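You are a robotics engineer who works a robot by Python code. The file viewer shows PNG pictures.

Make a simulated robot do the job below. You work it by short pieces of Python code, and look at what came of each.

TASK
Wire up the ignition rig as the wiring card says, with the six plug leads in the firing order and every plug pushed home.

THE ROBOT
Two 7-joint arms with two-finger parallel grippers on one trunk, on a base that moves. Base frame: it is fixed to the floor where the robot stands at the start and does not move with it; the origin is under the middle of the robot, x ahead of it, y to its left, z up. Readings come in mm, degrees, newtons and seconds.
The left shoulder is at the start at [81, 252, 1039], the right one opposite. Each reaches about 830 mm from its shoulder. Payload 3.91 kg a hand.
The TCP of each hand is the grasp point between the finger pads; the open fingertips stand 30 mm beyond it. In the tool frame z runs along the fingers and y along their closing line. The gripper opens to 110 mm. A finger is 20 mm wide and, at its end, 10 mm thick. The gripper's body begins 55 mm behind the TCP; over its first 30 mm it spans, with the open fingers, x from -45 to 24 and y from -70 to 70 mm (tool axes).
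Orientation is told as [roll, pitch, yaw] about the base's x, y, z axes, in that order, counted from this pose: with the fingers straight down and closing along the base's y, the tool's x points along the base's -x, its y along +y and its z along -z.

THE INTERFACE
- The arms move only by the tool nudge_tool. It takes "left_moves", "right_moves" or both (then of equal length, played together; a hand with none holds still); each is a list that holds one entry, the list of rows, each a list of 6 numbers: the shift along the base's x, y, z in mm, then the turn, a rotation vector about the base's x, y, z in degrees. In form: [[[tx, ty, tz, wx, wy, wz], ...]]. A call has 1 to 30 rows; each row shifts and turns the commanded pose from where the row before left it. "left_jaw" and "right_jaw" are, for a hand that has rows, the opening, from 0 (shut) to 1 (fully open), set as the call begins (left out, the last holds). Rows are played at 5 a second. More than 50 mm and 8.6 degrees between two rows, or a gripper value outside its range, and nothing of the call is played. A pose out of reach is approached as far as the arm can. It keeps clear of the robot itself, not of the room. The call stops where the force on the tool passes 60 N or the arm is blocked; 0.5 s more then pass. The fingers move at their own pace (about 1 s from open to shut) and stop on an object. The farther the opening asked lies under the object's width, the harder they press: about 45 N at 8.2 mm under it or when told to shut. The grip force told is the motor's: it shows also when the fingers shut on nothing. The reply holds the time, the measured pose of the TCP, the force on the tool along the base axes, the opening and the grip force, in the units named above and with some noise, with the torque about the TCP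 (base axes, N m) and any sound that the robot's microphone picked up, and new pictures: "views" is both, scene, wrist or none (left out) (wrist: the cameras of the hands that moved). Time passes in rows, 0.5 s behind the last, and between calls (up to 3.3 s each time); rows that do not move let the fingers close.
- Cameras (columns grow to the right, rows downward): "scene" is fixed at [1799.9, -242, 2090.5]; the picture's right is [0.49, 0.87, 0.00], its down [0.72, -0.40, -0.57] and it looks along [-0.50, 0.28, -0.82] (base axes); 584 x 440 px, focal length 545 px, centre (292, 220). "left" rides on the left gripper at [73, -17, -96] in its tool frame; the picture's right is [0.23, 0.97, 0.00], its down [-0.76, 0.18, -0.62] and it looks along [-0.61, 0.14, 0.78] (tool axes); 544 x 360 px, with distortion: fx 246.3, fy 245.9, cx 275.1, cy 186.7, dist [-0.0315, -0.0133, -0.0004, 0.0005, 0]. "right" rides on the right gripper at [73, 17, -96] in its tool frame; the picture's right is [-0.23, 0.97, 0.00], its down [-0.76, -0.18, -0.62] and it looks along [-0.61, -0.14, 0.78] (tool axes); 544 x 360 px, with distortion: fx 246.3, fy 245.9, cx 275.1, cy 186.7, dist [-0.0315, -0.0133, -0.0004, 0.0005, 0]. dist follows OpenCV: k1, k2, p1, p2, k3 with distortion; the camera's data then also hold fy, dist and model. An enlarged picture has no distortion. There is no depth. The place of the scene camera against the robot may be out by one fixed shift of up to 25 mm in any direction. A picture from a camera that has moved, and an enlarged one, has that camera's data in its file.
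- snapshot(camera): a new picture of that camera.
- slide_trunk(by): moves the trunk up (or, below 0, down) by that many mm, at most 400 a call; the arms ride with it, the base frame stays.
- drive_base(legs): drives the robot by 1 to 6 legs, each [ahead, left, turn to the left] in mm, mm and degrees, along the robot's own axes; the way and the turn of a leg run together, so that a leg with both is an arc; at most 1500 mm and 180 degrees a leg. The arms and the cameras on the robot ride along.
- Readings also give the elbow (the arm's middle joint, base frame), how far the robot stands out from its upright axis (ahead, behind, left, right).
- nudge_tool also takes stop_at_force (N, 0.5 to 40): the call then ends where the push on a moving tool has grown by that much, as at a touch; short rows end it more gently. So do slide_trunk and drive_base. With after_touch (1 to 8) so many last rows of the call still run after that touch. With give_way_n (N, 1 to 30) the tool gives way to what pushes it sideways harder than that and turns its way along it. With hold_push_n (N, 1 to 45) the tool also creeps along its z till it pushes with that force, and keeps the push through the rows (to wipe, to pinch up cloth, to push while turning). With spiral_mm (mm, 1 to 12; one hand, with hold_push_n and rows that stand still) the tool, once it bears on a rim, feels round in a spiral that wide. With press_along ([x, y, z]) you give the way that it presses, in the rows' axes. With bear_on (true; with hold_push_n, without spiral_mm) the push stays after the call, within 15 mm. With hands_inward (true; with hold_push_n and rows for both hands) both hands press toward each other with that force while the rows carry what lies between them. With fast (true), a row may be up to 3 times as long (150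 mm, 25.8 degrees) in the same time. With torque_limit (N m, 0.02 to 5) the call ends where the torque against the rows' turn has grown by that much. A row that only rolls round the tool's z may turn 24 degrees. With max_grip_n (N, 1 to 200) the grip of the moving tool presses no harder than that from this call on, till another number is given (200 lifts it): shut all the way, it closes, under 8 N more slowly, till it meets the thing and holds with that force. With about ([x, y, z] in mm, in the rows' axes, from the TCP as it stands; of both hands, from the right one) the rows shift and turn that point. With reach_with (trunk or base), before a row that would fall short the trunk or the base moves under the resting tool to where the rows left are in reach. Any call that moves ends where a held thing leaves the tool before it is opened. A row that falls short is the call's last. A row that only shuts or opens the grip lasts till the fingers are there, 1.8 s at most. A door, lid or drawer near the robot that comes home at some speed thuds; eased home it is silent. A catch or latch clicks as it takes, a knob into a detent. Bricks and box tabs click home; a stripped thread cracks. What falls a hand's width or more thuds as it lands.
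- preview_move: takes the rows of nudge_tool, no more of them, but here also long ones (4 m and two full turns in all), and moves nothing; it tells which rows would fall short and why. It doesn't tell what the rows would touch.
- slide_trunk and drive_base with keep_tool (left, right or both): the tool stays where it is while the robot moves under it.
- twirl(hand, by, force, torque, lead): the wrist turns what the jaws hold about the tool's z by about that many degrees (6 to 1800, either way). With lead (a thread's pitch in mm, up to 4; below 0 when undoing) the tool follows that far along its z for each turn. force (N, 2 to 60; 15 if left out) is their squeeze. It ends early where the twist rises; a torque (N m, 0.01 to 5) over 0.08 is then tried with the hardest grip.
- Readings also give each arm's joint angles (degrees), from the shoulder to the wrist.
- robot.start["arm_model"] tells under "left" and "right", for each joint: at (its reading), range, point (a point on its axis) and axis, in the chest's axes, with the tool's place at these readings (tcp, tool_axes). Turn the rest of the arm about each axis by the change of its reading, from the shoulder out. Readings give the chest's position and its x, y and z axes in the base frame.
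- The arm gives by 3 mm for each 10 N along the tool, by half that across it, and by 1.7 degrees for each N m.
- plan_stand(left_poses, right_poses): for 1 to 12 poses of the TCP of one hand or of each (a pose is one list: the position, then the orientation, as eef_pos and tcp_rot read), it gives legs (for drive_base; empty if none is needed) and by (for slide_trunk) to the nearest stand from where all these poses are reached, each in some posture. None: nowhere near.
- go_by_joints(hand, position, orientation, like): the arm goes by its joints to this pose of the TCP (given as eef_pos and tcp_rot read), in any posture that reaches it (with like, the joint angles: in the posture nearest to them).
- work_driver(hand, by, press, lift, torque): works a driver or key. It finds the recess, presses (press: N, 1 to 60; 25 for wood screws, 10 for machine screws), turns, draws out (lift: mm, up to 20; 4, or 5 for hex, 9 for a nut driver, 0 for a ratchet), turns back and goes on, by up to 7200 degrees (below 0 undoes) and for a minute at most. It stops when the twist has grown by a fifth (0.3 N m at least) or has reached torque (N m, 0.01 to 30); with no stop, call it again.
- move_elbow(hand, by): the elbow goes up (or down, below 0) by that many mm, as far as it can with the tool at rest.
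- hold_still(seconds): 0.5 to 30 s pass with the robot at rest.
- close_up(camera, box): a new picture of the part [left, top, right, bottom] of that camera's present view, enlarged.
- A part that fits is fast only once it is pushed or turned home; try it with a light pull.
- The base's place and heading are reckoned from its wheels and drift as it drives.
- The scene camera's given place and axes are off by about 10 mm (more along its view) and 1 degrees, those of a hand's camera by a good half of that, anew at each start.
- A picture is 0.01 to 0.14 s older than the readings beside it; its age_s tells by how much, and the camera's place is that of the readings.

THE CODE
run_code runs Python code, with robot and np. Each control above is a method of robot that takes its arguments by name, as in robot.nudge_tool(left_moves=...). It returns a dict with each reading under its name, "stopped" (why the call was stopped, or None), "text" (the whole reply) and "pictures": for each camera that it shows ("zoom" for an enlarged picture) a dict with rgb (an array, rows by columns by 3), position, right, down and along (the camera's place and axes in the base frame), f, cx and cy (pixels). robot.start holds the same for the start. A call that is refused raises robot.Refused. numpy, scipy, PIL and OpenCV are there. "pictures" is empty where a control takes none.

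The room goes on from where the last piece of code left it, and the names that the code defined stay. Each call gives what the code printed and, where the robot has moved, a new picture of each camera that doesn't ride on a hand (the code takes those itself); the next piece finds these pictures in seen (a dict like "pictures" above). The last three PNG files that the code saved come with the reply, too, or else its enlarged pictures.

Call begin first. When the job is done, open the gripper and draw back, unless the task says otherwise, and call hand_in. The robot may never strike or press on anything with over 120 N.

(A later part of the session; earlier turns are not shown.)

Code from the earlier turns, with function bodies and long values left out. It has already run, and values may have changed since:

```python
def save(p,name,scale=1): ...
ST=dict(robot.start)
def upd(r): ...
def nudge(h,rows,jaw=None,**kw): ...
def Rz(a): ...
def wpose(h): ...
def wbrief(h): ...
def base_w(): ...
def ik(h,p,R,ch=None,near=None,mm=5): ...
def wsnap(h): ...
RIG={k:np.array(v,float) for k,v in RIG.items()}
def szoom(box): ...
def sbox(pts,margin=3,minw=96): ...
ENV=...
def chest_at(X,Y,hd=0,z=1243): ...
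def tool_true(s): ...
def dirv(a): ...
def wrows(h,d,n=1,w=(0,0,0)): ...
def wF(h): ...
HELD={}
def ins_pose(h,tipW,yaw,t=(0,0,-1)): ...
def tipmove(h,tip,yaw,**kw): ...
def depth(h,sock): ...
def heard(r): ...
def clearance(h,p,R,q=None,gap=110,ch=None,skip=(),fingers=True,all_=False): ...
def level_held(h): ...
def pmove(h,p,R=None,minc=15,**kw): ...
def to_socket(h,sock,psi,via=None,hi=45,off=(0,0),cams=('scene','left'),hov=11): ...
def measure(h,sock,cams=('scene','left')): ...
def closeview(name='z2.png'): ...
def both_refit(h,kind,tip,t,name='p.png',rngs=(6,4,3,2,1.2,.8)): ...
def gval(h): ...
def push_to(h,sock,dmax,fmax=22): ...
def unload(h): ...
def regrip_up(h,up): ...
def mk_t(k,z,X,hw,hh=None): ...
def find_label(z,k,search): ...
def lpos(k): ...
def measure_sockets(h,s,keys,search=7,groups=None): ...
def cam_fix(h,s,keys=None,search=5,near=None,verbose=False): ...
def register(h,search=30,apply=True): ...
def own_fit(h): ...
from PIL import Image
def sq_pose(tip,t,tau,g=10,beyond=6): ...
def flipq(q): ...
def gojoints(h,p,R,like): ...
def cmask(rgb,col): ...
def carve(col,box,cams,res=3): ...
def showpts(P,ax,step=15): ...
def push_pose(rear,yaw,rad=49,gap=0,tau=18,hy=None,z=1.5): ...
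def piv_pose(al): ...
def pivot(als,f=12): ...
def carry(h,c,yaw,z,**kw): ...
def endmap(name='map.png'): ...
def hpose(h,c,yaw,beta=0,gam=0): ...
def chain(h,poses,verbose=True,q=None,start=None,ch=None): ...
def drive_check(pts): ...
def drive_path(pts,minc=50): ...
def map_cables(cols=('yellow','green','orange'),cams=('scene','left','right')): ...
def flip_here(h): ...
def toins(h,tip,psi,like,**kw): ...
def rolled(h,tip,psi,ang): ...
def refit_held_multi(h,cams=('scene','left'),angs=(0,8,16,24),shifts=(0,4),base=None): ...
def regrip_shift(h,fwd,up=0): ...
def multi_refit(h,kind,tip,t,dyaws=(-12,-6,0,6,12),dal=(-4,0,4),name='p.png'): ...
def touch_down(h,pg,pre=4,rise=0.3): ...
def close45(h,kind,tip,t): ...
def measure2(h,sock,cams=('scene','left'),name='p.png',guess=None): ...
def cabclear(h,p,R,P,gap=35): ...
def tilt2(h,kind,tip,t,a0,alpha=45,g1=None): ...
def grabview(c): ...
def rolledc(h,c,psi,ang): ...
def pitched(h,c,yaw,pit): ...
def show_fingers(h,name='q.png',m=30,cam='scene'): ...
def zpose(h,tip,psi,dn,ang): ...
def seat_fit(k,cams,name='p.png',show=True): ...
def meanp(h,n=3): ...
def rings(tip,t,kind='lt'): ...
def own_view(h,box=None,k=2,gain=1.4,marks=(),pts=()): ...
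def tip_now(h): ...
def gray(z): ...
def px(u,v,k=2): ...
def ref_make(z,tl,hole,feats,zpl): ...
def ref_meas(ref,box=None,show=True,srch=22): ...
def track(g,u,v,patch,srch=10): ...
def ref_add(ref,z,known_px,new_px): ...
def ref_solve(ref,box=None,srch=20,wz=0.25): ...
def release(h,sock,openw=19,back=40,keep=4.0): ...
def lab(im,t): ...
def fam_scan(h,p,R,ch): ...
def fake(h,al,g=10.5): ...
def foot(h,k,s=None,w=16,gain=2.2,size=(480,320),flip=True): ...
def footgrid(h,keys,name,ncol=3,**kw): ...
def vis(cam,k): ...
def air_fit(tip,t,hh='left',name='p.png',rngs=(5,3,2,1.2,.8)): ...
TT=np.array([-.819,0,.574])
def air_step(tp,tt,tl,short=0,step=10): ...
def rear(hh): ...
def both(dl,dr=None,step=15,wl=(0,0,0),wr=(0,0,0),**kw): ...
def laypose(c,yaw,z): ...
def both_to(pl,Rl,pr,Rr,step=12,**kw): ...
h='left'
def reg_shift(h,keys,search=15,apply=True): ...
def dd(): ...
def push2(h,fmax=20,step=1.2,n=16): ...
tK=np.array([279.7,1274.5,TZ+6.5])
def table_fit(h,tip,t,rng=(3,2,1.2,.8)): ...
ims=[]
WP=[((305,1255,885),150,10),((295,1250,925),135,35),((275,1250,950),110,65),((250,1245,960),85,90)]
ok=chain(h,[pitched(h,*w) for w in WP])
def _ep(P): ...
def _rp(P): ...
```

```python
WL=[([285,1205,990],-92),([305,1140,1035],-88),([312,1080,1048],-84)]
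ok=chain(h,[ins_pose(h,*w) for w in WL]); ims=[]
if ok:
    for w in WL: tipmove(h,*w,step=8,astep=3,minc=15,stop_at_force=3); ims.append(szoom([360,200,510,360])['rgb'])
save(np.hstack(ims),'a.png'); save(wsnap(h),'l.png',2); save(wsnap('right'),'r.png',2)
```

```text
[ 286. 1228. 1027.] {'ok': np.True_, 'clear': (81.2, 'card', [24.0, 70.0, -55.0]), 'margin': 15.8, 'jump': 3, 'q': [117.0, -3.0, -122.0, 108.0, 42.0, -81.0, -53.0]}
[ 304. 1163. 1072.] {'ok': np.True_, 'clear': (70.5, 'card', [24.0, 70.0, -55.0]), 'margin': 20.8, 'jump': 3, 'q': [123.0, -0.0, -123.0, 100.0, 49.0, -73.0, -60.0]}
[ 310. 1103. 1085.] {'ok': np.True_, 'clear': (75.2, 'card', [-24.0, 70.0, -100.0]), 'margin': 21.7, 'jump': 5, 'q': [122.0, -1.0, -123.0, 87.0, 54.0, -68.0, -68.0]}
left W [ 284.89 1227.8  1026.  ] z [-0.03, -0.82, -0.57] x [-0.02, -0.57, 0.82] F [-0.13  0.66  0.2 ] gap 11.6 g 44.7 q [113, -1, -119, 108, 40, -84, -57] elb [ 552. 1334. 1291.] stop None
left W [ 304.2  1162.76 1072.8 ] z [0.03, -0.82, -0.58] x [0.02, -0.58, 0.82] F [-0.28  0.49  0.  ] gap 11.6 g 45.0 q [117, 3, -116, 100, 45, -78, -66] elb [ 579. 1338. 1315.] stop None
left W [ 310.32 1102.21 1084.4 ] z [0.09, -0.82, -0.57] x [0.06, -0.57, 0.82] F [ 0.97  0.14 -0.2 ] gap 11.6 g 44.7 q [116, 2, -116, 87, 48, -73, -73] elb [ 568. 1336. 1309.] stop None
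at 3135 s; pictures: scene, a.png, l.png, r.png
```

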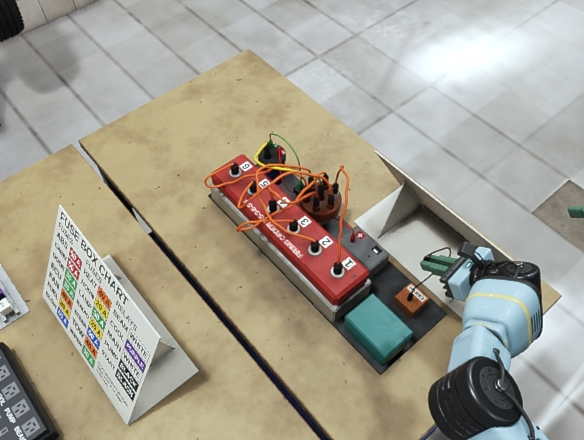

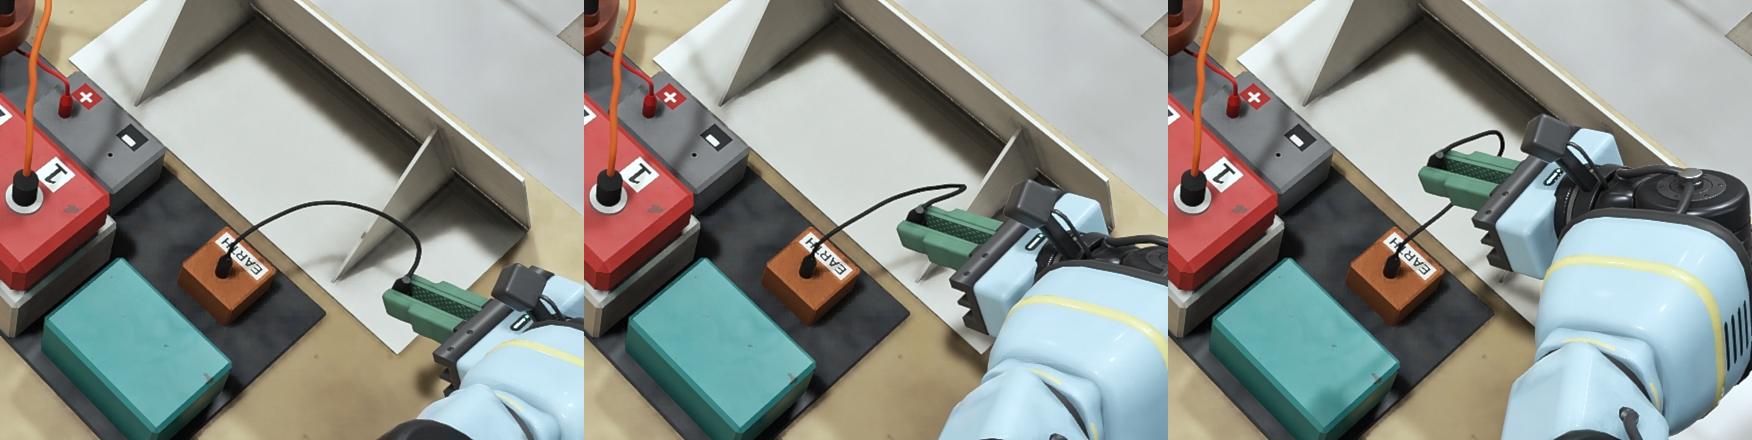

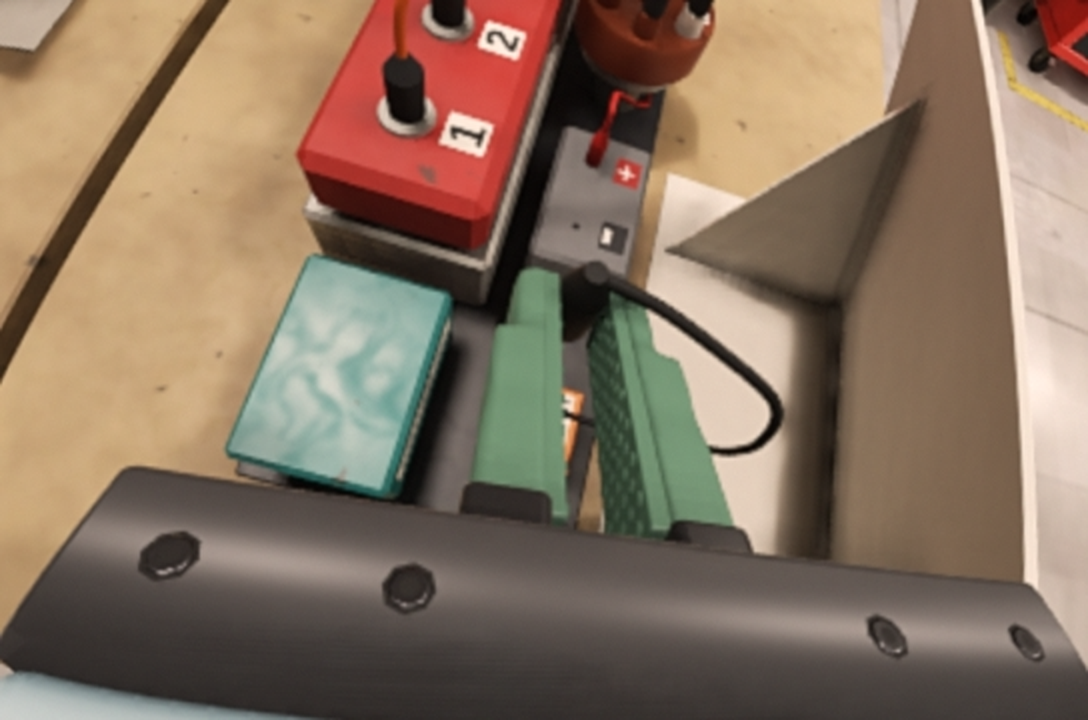

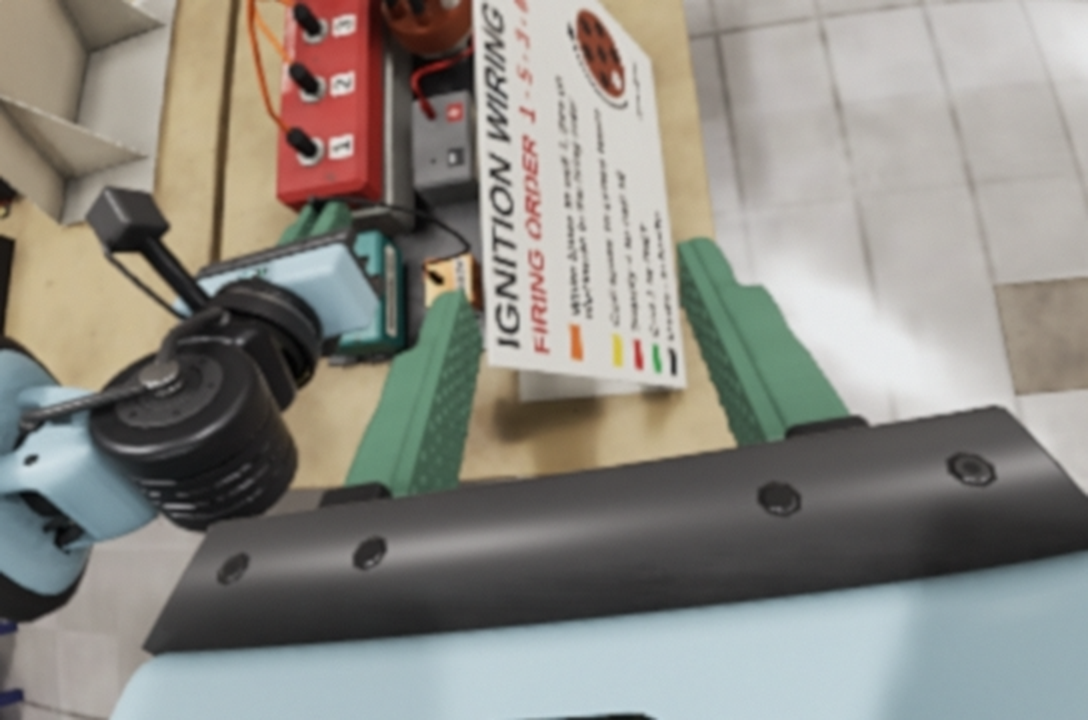

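```python
p,R=wpose(h); print(fam_scan(h,p,R,chest_at(250,1578,-91))[1], ik(h,p,R,chest_at(250,1578,-91),near=np.array(ST['left_joint angles'])))
bw=base_w(); d=Rz(-bw[2])@np.array([250-bw[0],1578-bw[1],0]); print(d)
r=upd(robot.drive_base(legs=[[float(d[0]),float(d[1]),0]],keep_tool='left',stop_at_force=4)); print(r['stopped'],heard(r),base_w()); wbrief(h); wbrief('right')
print(reg_shift(h,['n1','n2','plus','sm'],15,False)); print(register(h,search=15)); save(wsnap(h),'l.png',2)
```

```text
(54, 22, 166, [129, 13, -124, 122, 46, -81, -53]) (array([ 123.1 ,   16.49, -118.51,  122.38,   43.71,  -85.77,  -57.57]), array([ 565.34, 1237.51, 1338.81]), np.float64(21.617956423650185))
[113.47 -88.4    0.  ]
None [] [ 254.08 1579.25  -91.12]
left W [ 312.13 1103.48 1084.1 ] z [0.09, -0.82, -0.57] x [0.06, -0.57, 0.82] F [-0.62 -0.35 -0.4 ] gap 11.6 g 44.5 q [122, 17, -118, 122, 43, -86, -58] elb [ 568. 1239. 1334.] stop None
right W [  16.47 1139.07 1273.5 ] z [0.07, -0.74, -0.67] x [0.06, -0.67, 0.74] F [-0.28  1.22 -0.3 ] gap 60.2 g 0.0 q [137, 59, -96, 130, 75, -76, -112] elb [-275. 1406. 1350.] stop None
shift ['n1', 'n2', 'sm'] [0.28 2.87] res 0.39
[0.28 2.87]
register: too few ['n1', 'n2']
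None
at 3139 s; pictures: scene, l.png
```

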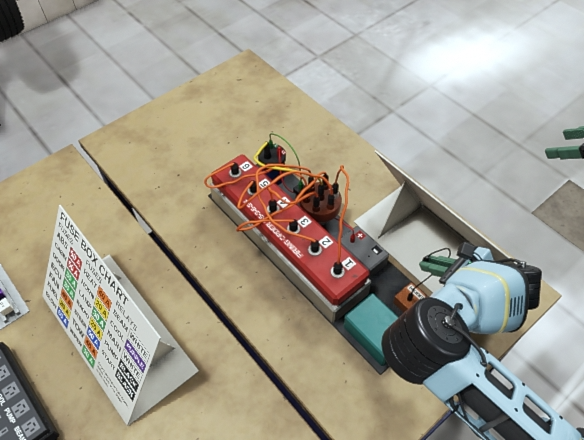

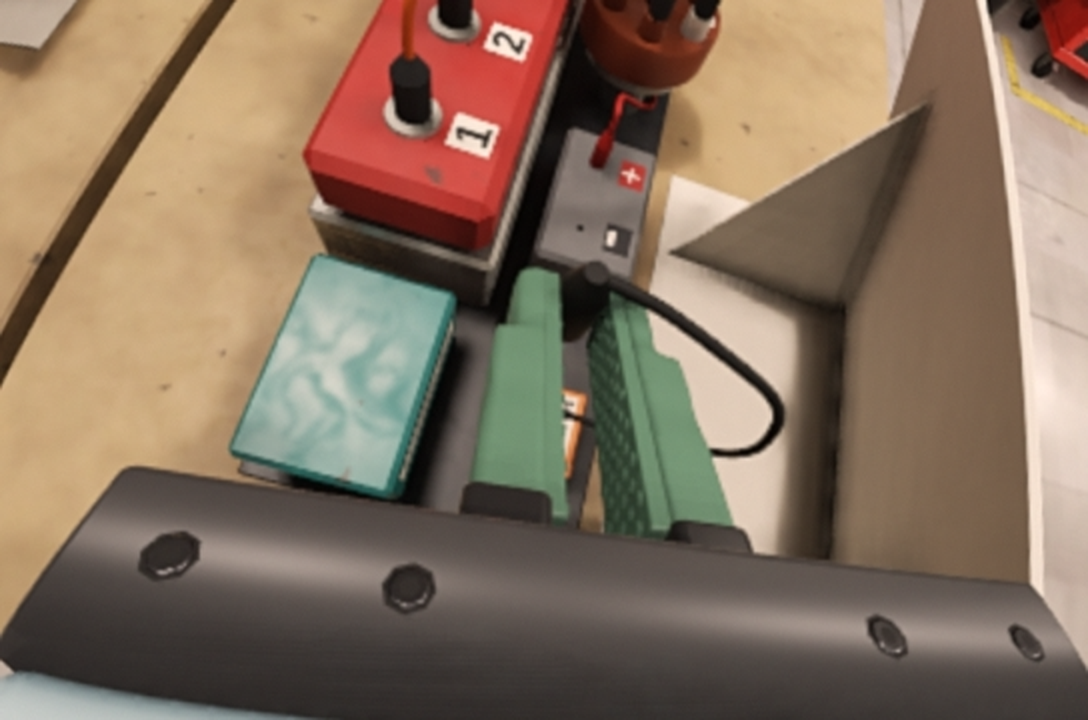

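```python
reg_shift(h,['n1','n2','plus','sm'],15,True)
psi=-70
WL=[([308,1005,1020],-78),([304,955,965],-72),([303,935,920],psi)]
ok=chain(h,[ins_pose(h,*w) for w in WL]); ims=[]
if ok:
    for w in WL: tipmove(h,*w,step=7,astep=3,minc=12,stop_at_force=3); ims.append(szoom([335,190,485,350])['rgb'])
save(np.hstack(ims),'a.png'); save(wsnap(h),'l.png',2); save(wsnap('right'),'r.png',2)
```

```text
shift ['n1', 'n2', 'sm'] [0.28 2.87] res 0.39
[ 303. 1027. 1057.] {'ok': np.True_, 'clear': (57.1, 'card', [-24.0, 70.0, -115.0]), 'margin': 26.5, 'jump': 5, 'q': [116.0, 12.0, -119.0, 104.0, 43.0, -81.0, -62.0]}
[ 297.  977. 1002.] {'ok': np.True_, 'clear': (45.3, 'card', [0.0, 0.0, -190.0]), 'margin': 28.2, 'jump': 5, 'q': [106.0, 7.0, -119.0, 85.0, 41.0, -78.0, -64.0]}
[295. 956. 957.] {'ok': np.True_, 'clear': (43.7, 'engine', [10.0, -20.0, 30.0]), 'margin': 26.1, 'jump': 6, 'q': [100.0, 3.0, -119.0, 74.0, 38.0, -75.0, -65.0]}
left W [ 302.65 1026.37 1056.7 ] z [0.17, -0.8, -0.57] x [0.12, -0.56, 0.82] F [-0.1   0.03  0.4 ] gap 11.6 g 44.6 q [116, 12, -119, 103, 43, -81, -62] elb [ 542. 1224. 1304.] stop None
left W [ 298.86  976.46 1001.3 ] z [0.25, -0.78, -0.58] x [0.18, -0.55, 0.82] F [-0.41  0.01  0.3 ] gap 11.6 g 44.7 q [108, 6, -122, 86, 43, -76, -63] elb [ 507. 1214. 1262.] stop None
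left W [295.66 956.7  958.5 ] z [0.28, -0.77, -0.58] x [0.2, -0.54, 0.82] F [-0.98  0.58  0.3 ] gap 11.6 g 44.7 q [102, 2, -123, 74, 41, -73, -63] elb [ 483. 1217. 1225.] stop None
at 3148 s; pictures: scene, a.png, l.png, r.png
```

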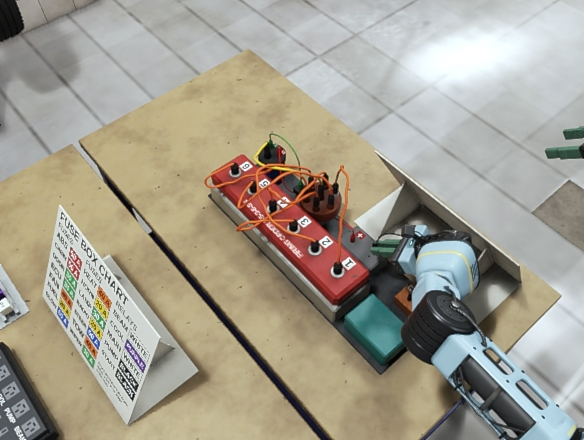

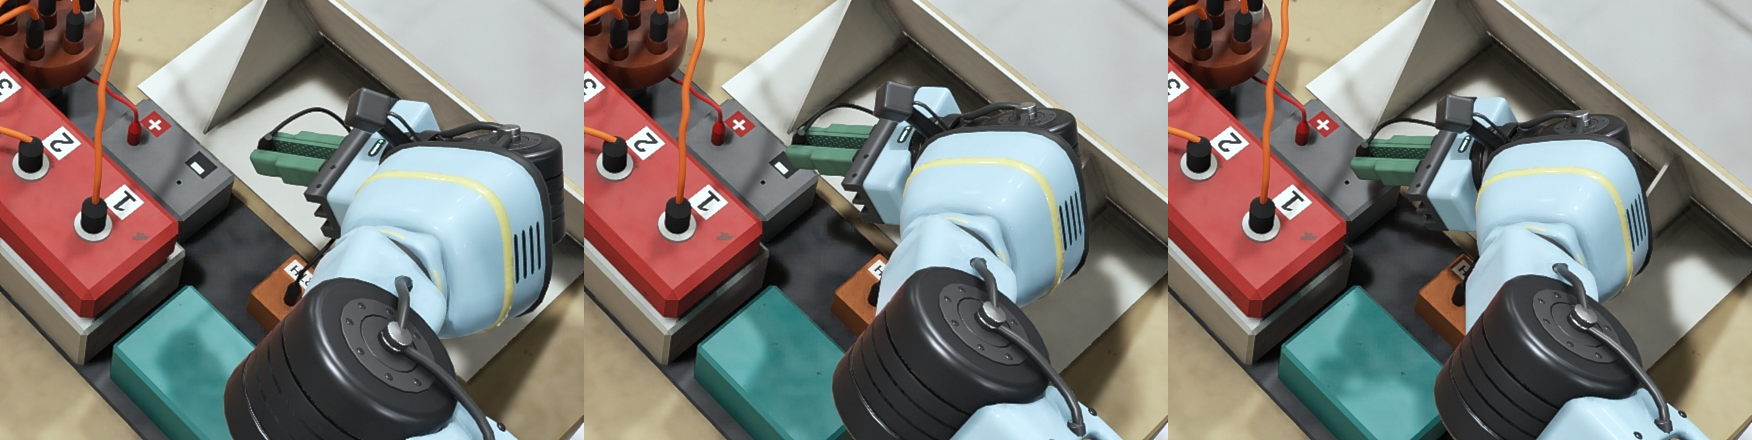

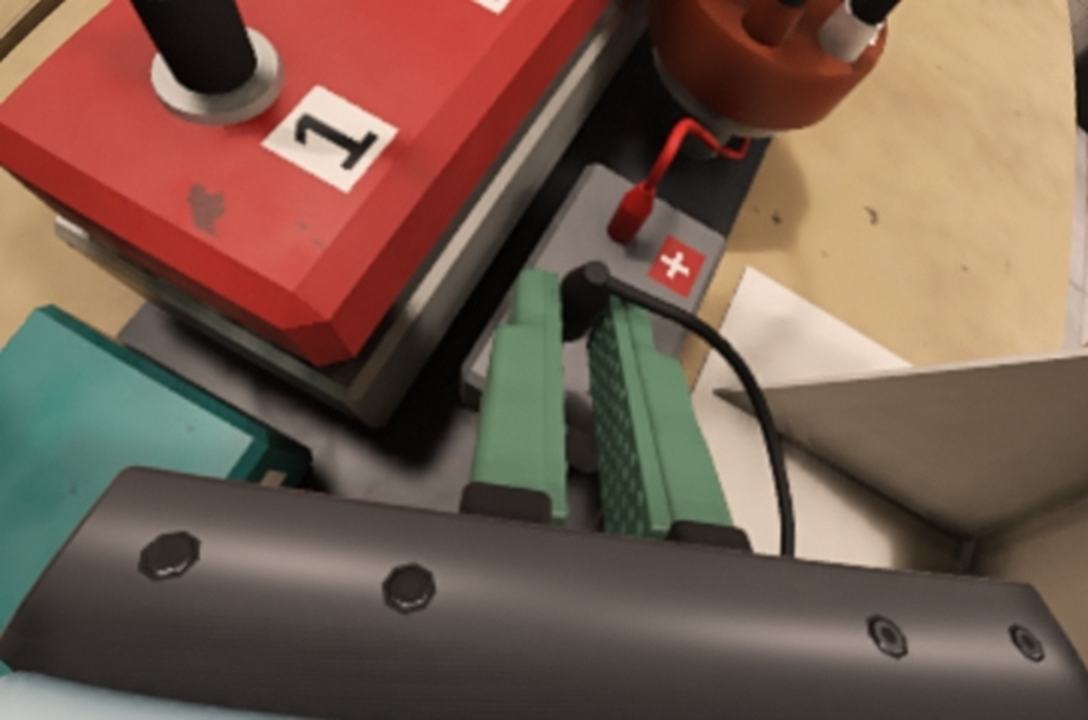

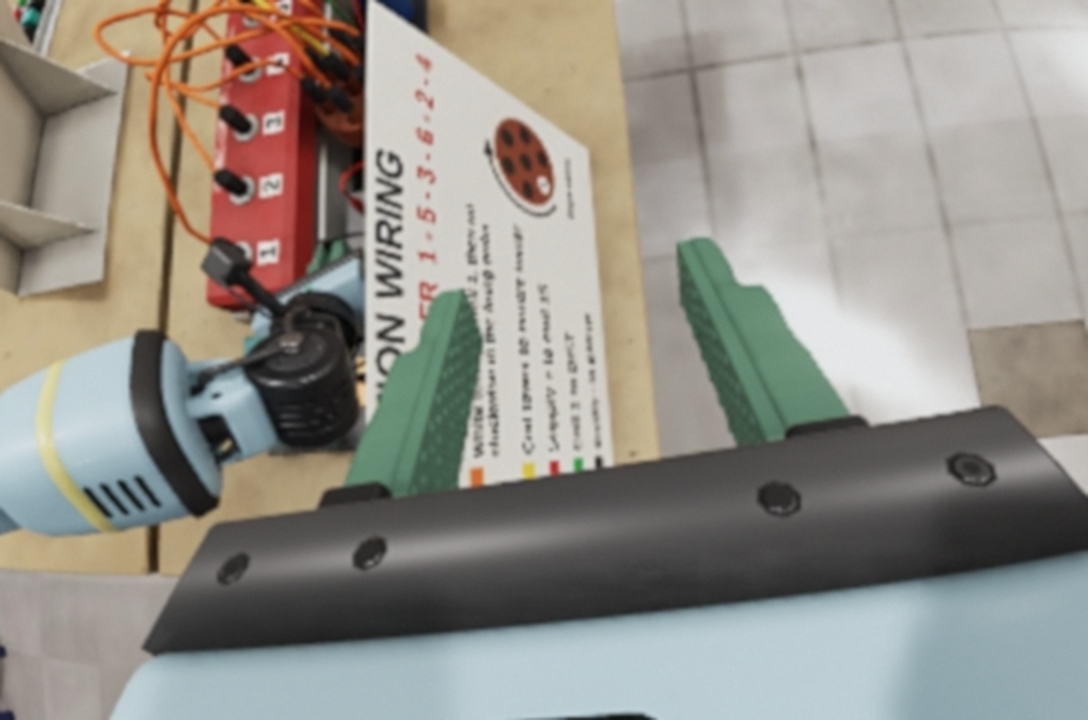

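```python
fw=dirv(psi); lf=np.cross([0,0,1],fw)
tipmove(h,RIG['sm']+fw*8+lf*7+[0,0,9],psi,step=6,astep=3,minc=5,stop_at_force=3)
r=nudge(h,wrows(h,[0,0,-15],15)+[[0]*6]*2,stop_at_force=2.5); print(bool(r['stopped']),wF(h),depth(h,'sm'))
for i in range(4):
    if wF(h)[2]>1.2: break
    nudge(h,wrows(h,[0,0,-0.5],1)+[[0]*6]*2); print(wF(h),depth(h,'sm'))
robot.hold_still(seconds=.5); BOX=[235,65,405,205]
z0,tl0=own_view(h,box=BOX,marks=[RIG['sm']]); tip0=tl0[0]+tl0[1]@HELD[h]['tip']; print(tip0-RIG['sm']); save(szoom(sbox([RIG['sm']+[0,0,15]],minw=50)),'a.png',1.5)
```

```text
left W [302.87 941.93 928.4 ] z [0.28, -0.77, -0.57] x [0.19, -0.54, 0.82] F [-0.09  0.44 -0.8 ] gap 11.6 g 45.3 q [98, 1, -124, 68, 38, -69, -64] elb [ 477. 1219. 1199.] stop None
True [ 0.25 -0.59  0.5 ] 1.7658088708939204
[0.03 0.1  3.1 ] 1.7851743712199095
[10.37 -4.01 -1.76]
at 3154 s; pictures: scene, q.png, a.png
```

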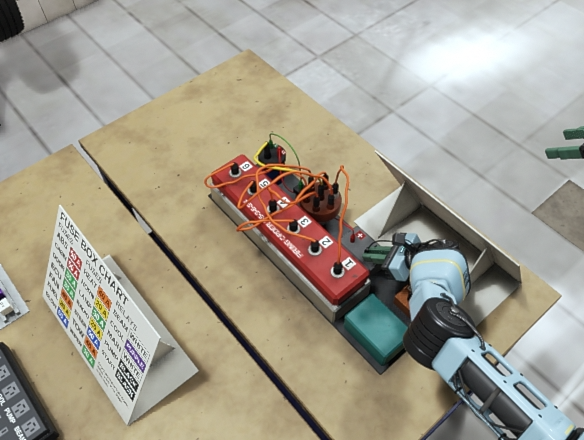

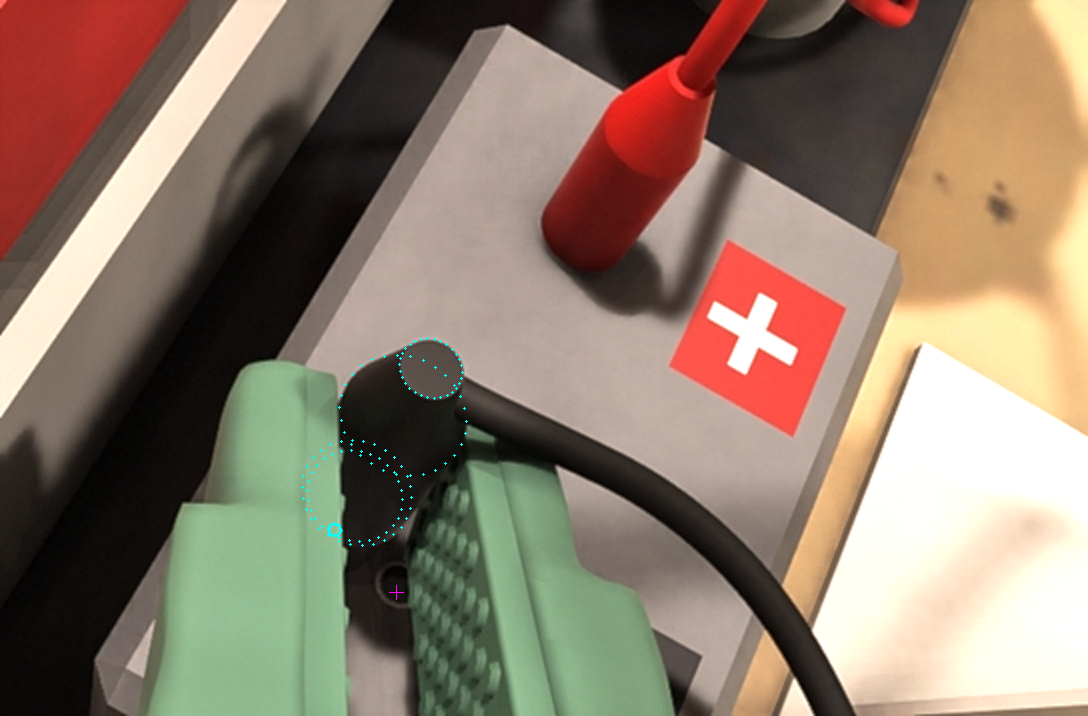

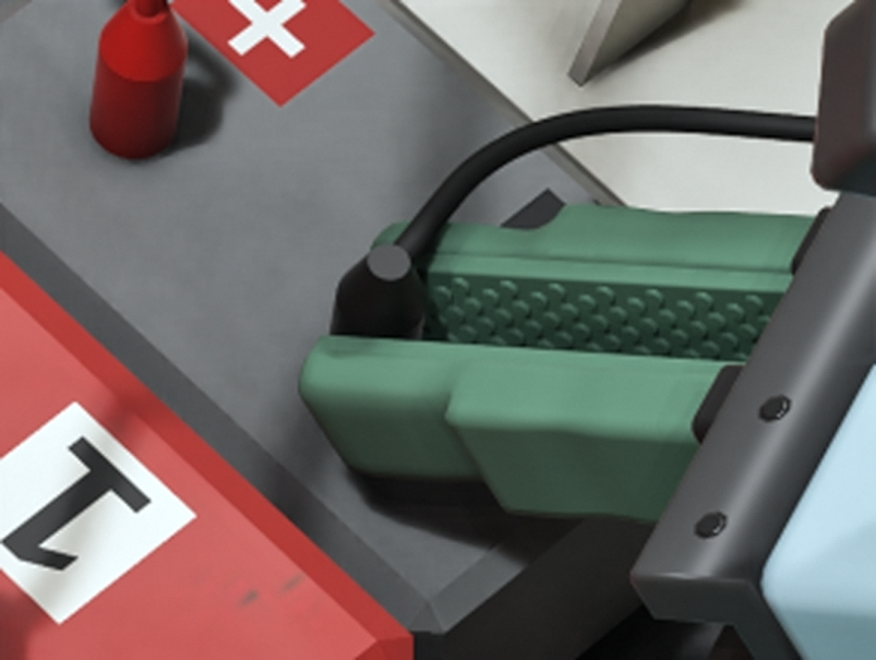

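```python
ref=ref_make(z0,tl0,(399,585),[(728,240),(846,310),(670,367),(793,436)],tip0[2])
e=tip0-ref['H']
nudge(h,wrows(h,[0,0,4],2)+wrows(h,[-e[0],-e[1],0],3)+[[0]*6]*2); robot.hold_still(seconds=.5)
BOX=[225,50,395,190]
for i in range(4):
    e=ref_solve(ref,box=BOX,wz=0.8)
    if e is None or np.linalg.norm(e[:2])<0.6 or np.linalg.norm(e[:2])>4: break
    nudge(h,wrows(h,[-e[0]*.8,-e[1]*.8,0],1)+[[0]*6]*2); robot.hold_still(seconds=.5)
e=ref_solve(ref,box=BOX,wz=0.8); p,R=tool_true(wsnap(h)); print(np.degrees((R@HELD[h]['t'])[:2]),dd())
```

```text
tip - hole [10.48 -2.31  0.  ]
  n 4 tip-hole [-0.17 -0.21  3.24] shift [ 0.38 -0.2  -0.41] res 0.34
  n 4 tip-hole [-0.17 -0.21  3.23] shift [ 0.38 -0.2  -0.41] res 0.35
[ 0.09 -0.3 ] -3.4
at 3156 s; pictures: scene, q.png
```

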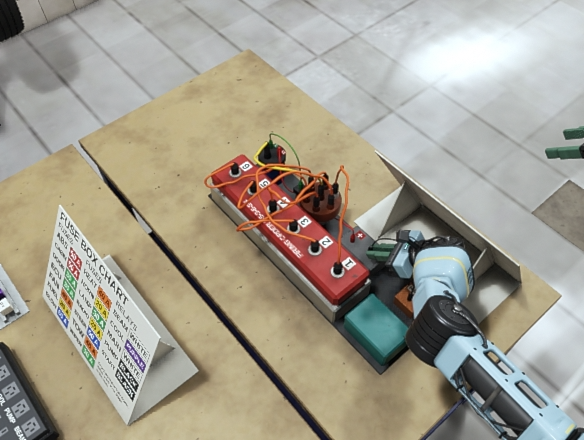

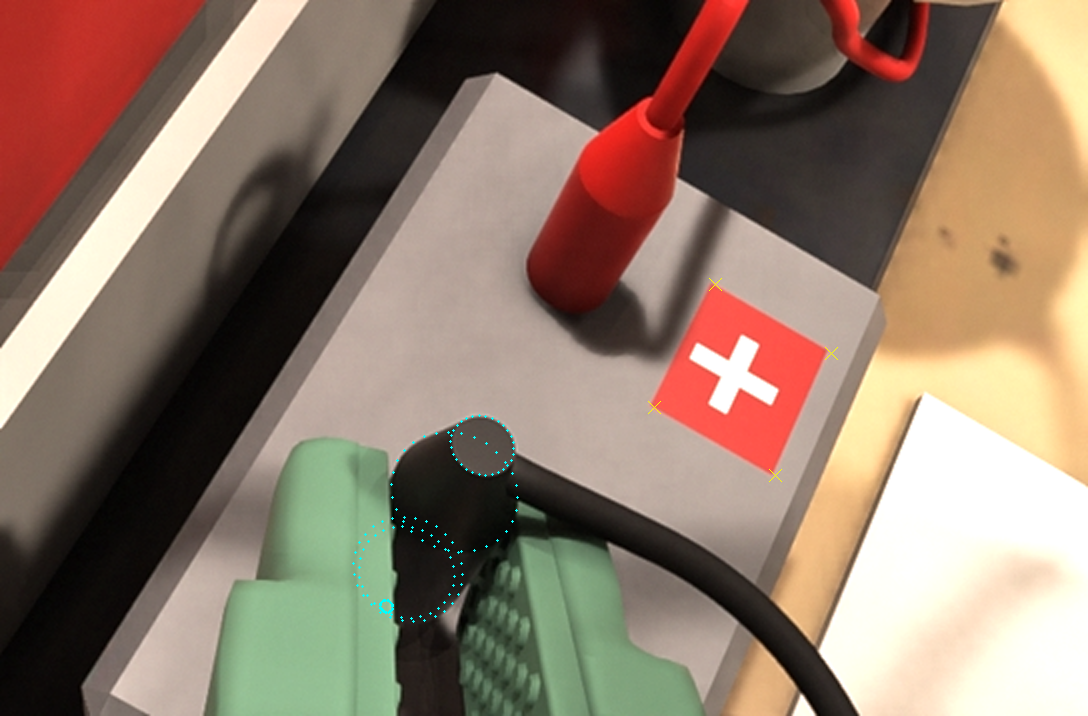

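```python
r=nudge(h,wrows(h,[0,0,-7],7)+[[0]*6]*2,stop_at_force=3); print(bool(r['stopped']),wF(h),dd(),heard(r))
for i in range(10):
    F=wF(h); lat=np.clip(F[:2]*0.15,-0.5,0.5)*(np.abs(F[:2])>1.2)
    r=nudge(h,wrows(h,[lat[0],lat[1],-1.0],1)+[[0]*6]*2); F=wF(h); print(dd(),F,heard(r))
    if F[2]>7.5 or dd()>7: break
e=ref_solve(ref,box=BOX,wz=0.3)
```

```text
False [ 0.95 -0.68  2.  ] 1.6 []
2.0 [1.16 1.55 2.8 ] []
3.7 [ 1.08 -1.34  4.4 ] []
5.0 [2.48 1.08 3.9 ] []
5.1 [ 0.21 -0.37  3.8 ] []
6.7 [ 0.36 -0.93  5.8 ] []
6.9 [-0.08 -0.29  6.5 ] []
6.4 [ 0.65 -0.28  8.4 ] []
  n 4 tip-hole [-0.11 -0.17 -7.32] shift [-0.45  0.2  -0.32] res 0.21
at 3163 s; pictures: scene, q.png
```

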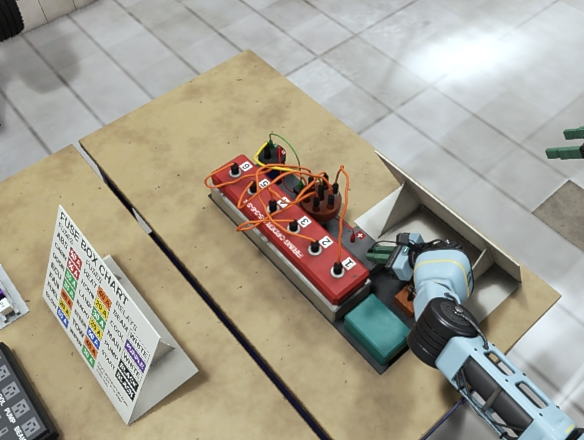

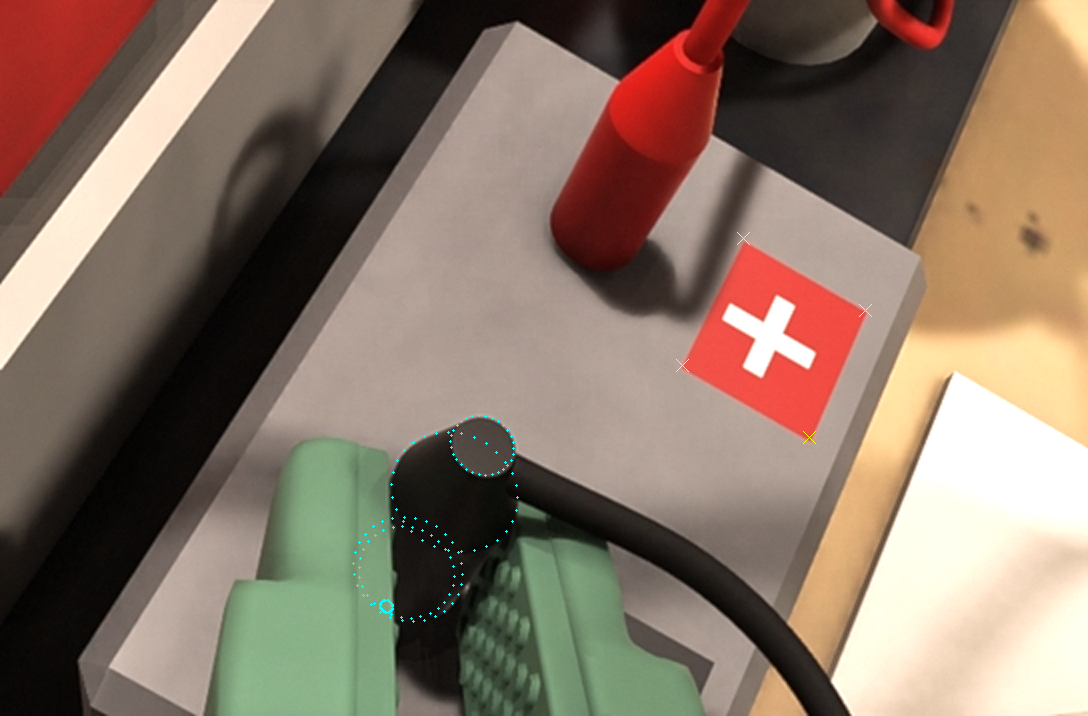

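```python
print(push2(h,fmax=19,step=1.1)); e=ref_solve(ref,box=BOX,wz=0.3); save(szoom(sbox([RIG['sm']+[0,0,15]],minw=50)),'a.png',1.5)
```

```text
d 6.7 F [1.54 0.3  9.5 ] []
  d 8.1 F [ 1.48  3.84 10.4 ] []
  d 9.9 F [0.93 1.09 7.4 ] ['heard: snap']
  d 10.8 F [-0.35  1.34  8.2 ] []
  d 10.9 F [ 1.01  1.38 10.6 ] []
  d 10.9 F [ 0.35  1.25 12.3 ] []
  d 10.9 F [ 1.64  1.41 14.7 ] []
  d 10.9 F [ 0.53  3.8  19.4 ] []
True
  n 4 tip-hole [  0.01  -0.27 -12.02] shift [ 0.37  1.63 -0.43] res 0.28
at 3170 s; pictures: scene, q.png, a.png
```

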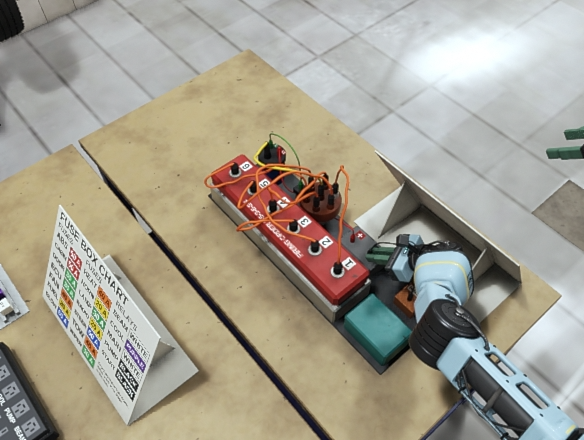

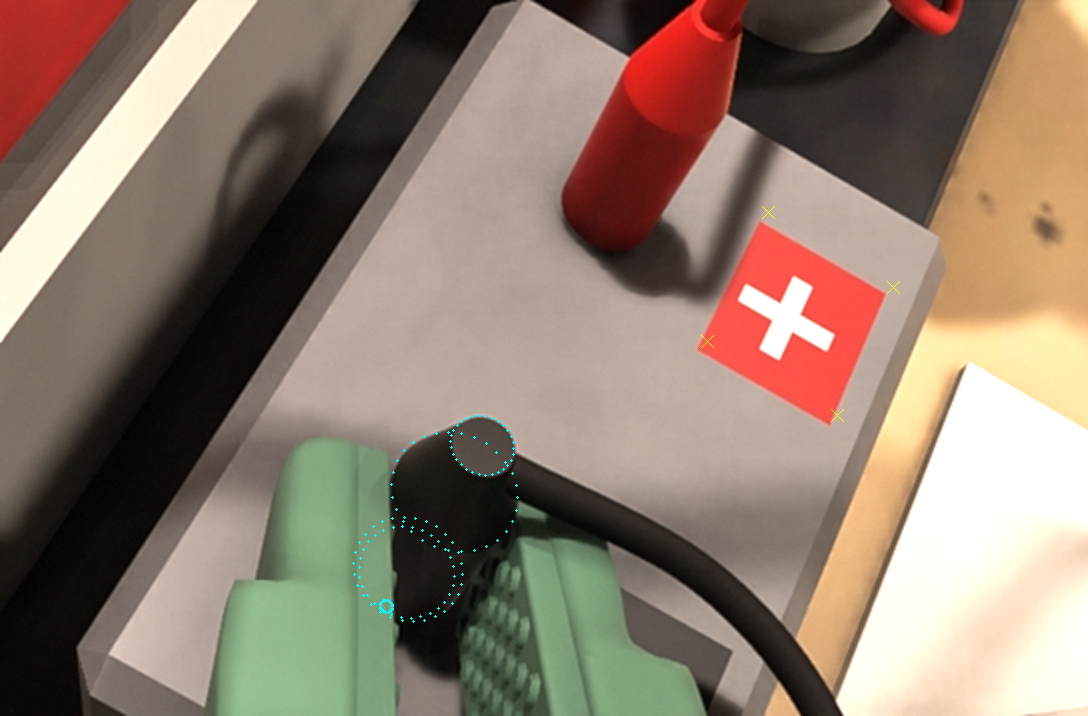

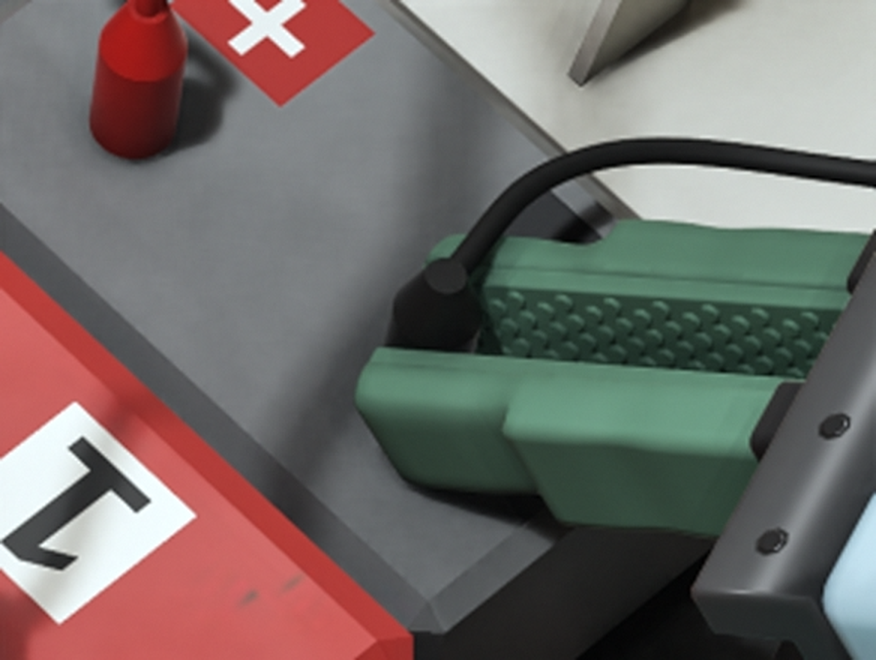

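```python
release(h,'sm',openw=19,back=40)
save(seat_fit('sm',['scene','left']),'p.png',2); save(wsnap(h),'l.png',2)
```

```text
ease 12.7 [ 1.24 -0.76  3.6 ]
left W [285.4  970.96 924.4 ] z [0.28, -0.78, -0.56] x [0.19, -0.53, 0.83] F [ 2.03 -1.29 -0.5 ] gap 19.6 g 0.0 q [98, 0, -123, 73, 37, -75, -60] elb [ 473. 1219. 1197.] stop stopped in row 4 (left hand): the force on the tool changed by as much as was asked; the commanded pose now lies on the row's line, as far along as the tool got
[]
no fix left
at 3177 s; pictures: scene, p.png, l.png
```

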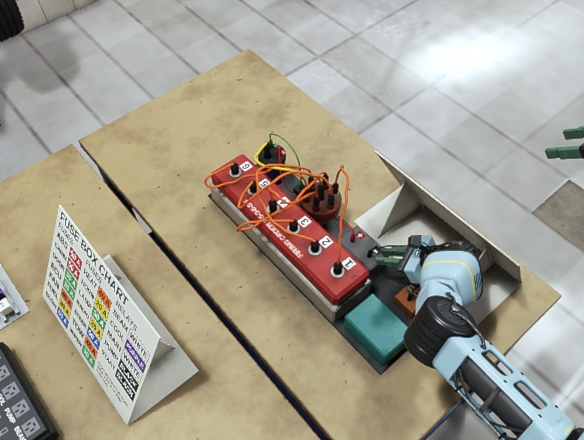

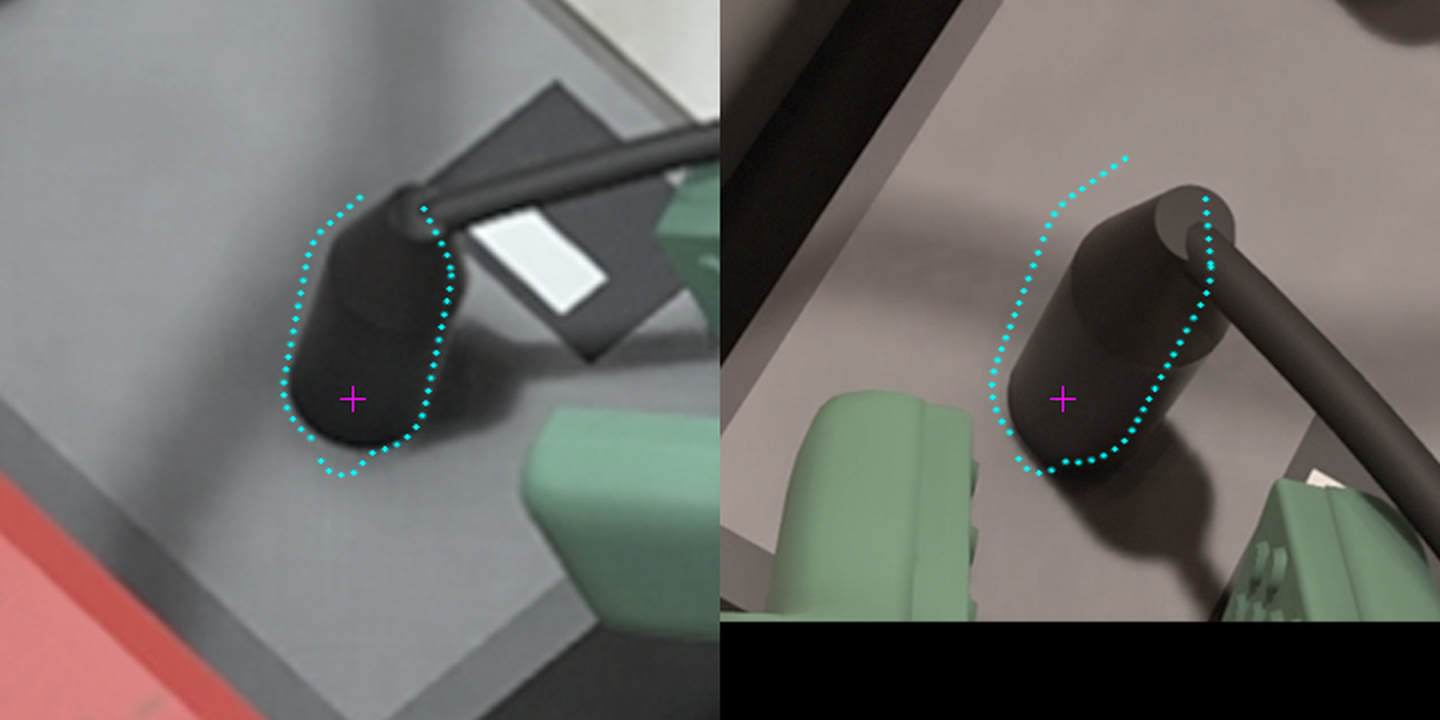

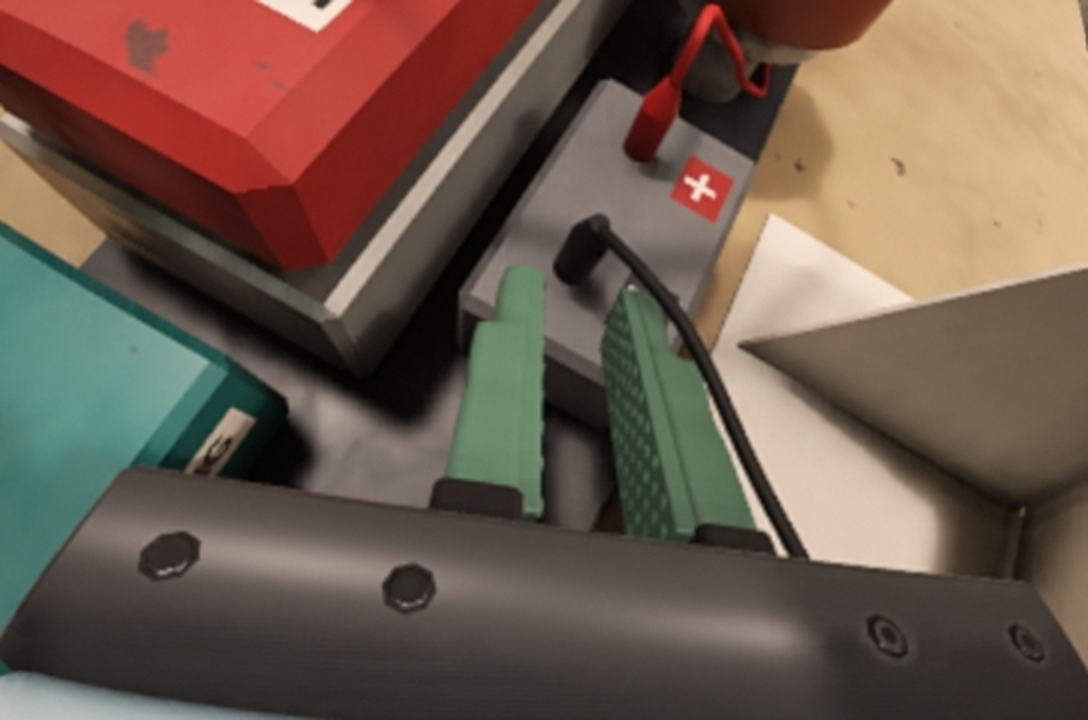

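```python
p,R=wpose(h); r=nudge(h,wrows(h,14*R[:,2],4)+[[0]*6]*2,stop_at_force=5); print(r['stopped'],wF(h))
save(wsnap(h),'l.png',2); save(szoom([360,205,460,325]),'a.png',1.8)
sr=wsnap('right'); save(sr,'r.png',2)
```

```text
None [0.04 0.51 0.  ]
at 3179 s; pictures: scene, l.png, a.png, r.png
```

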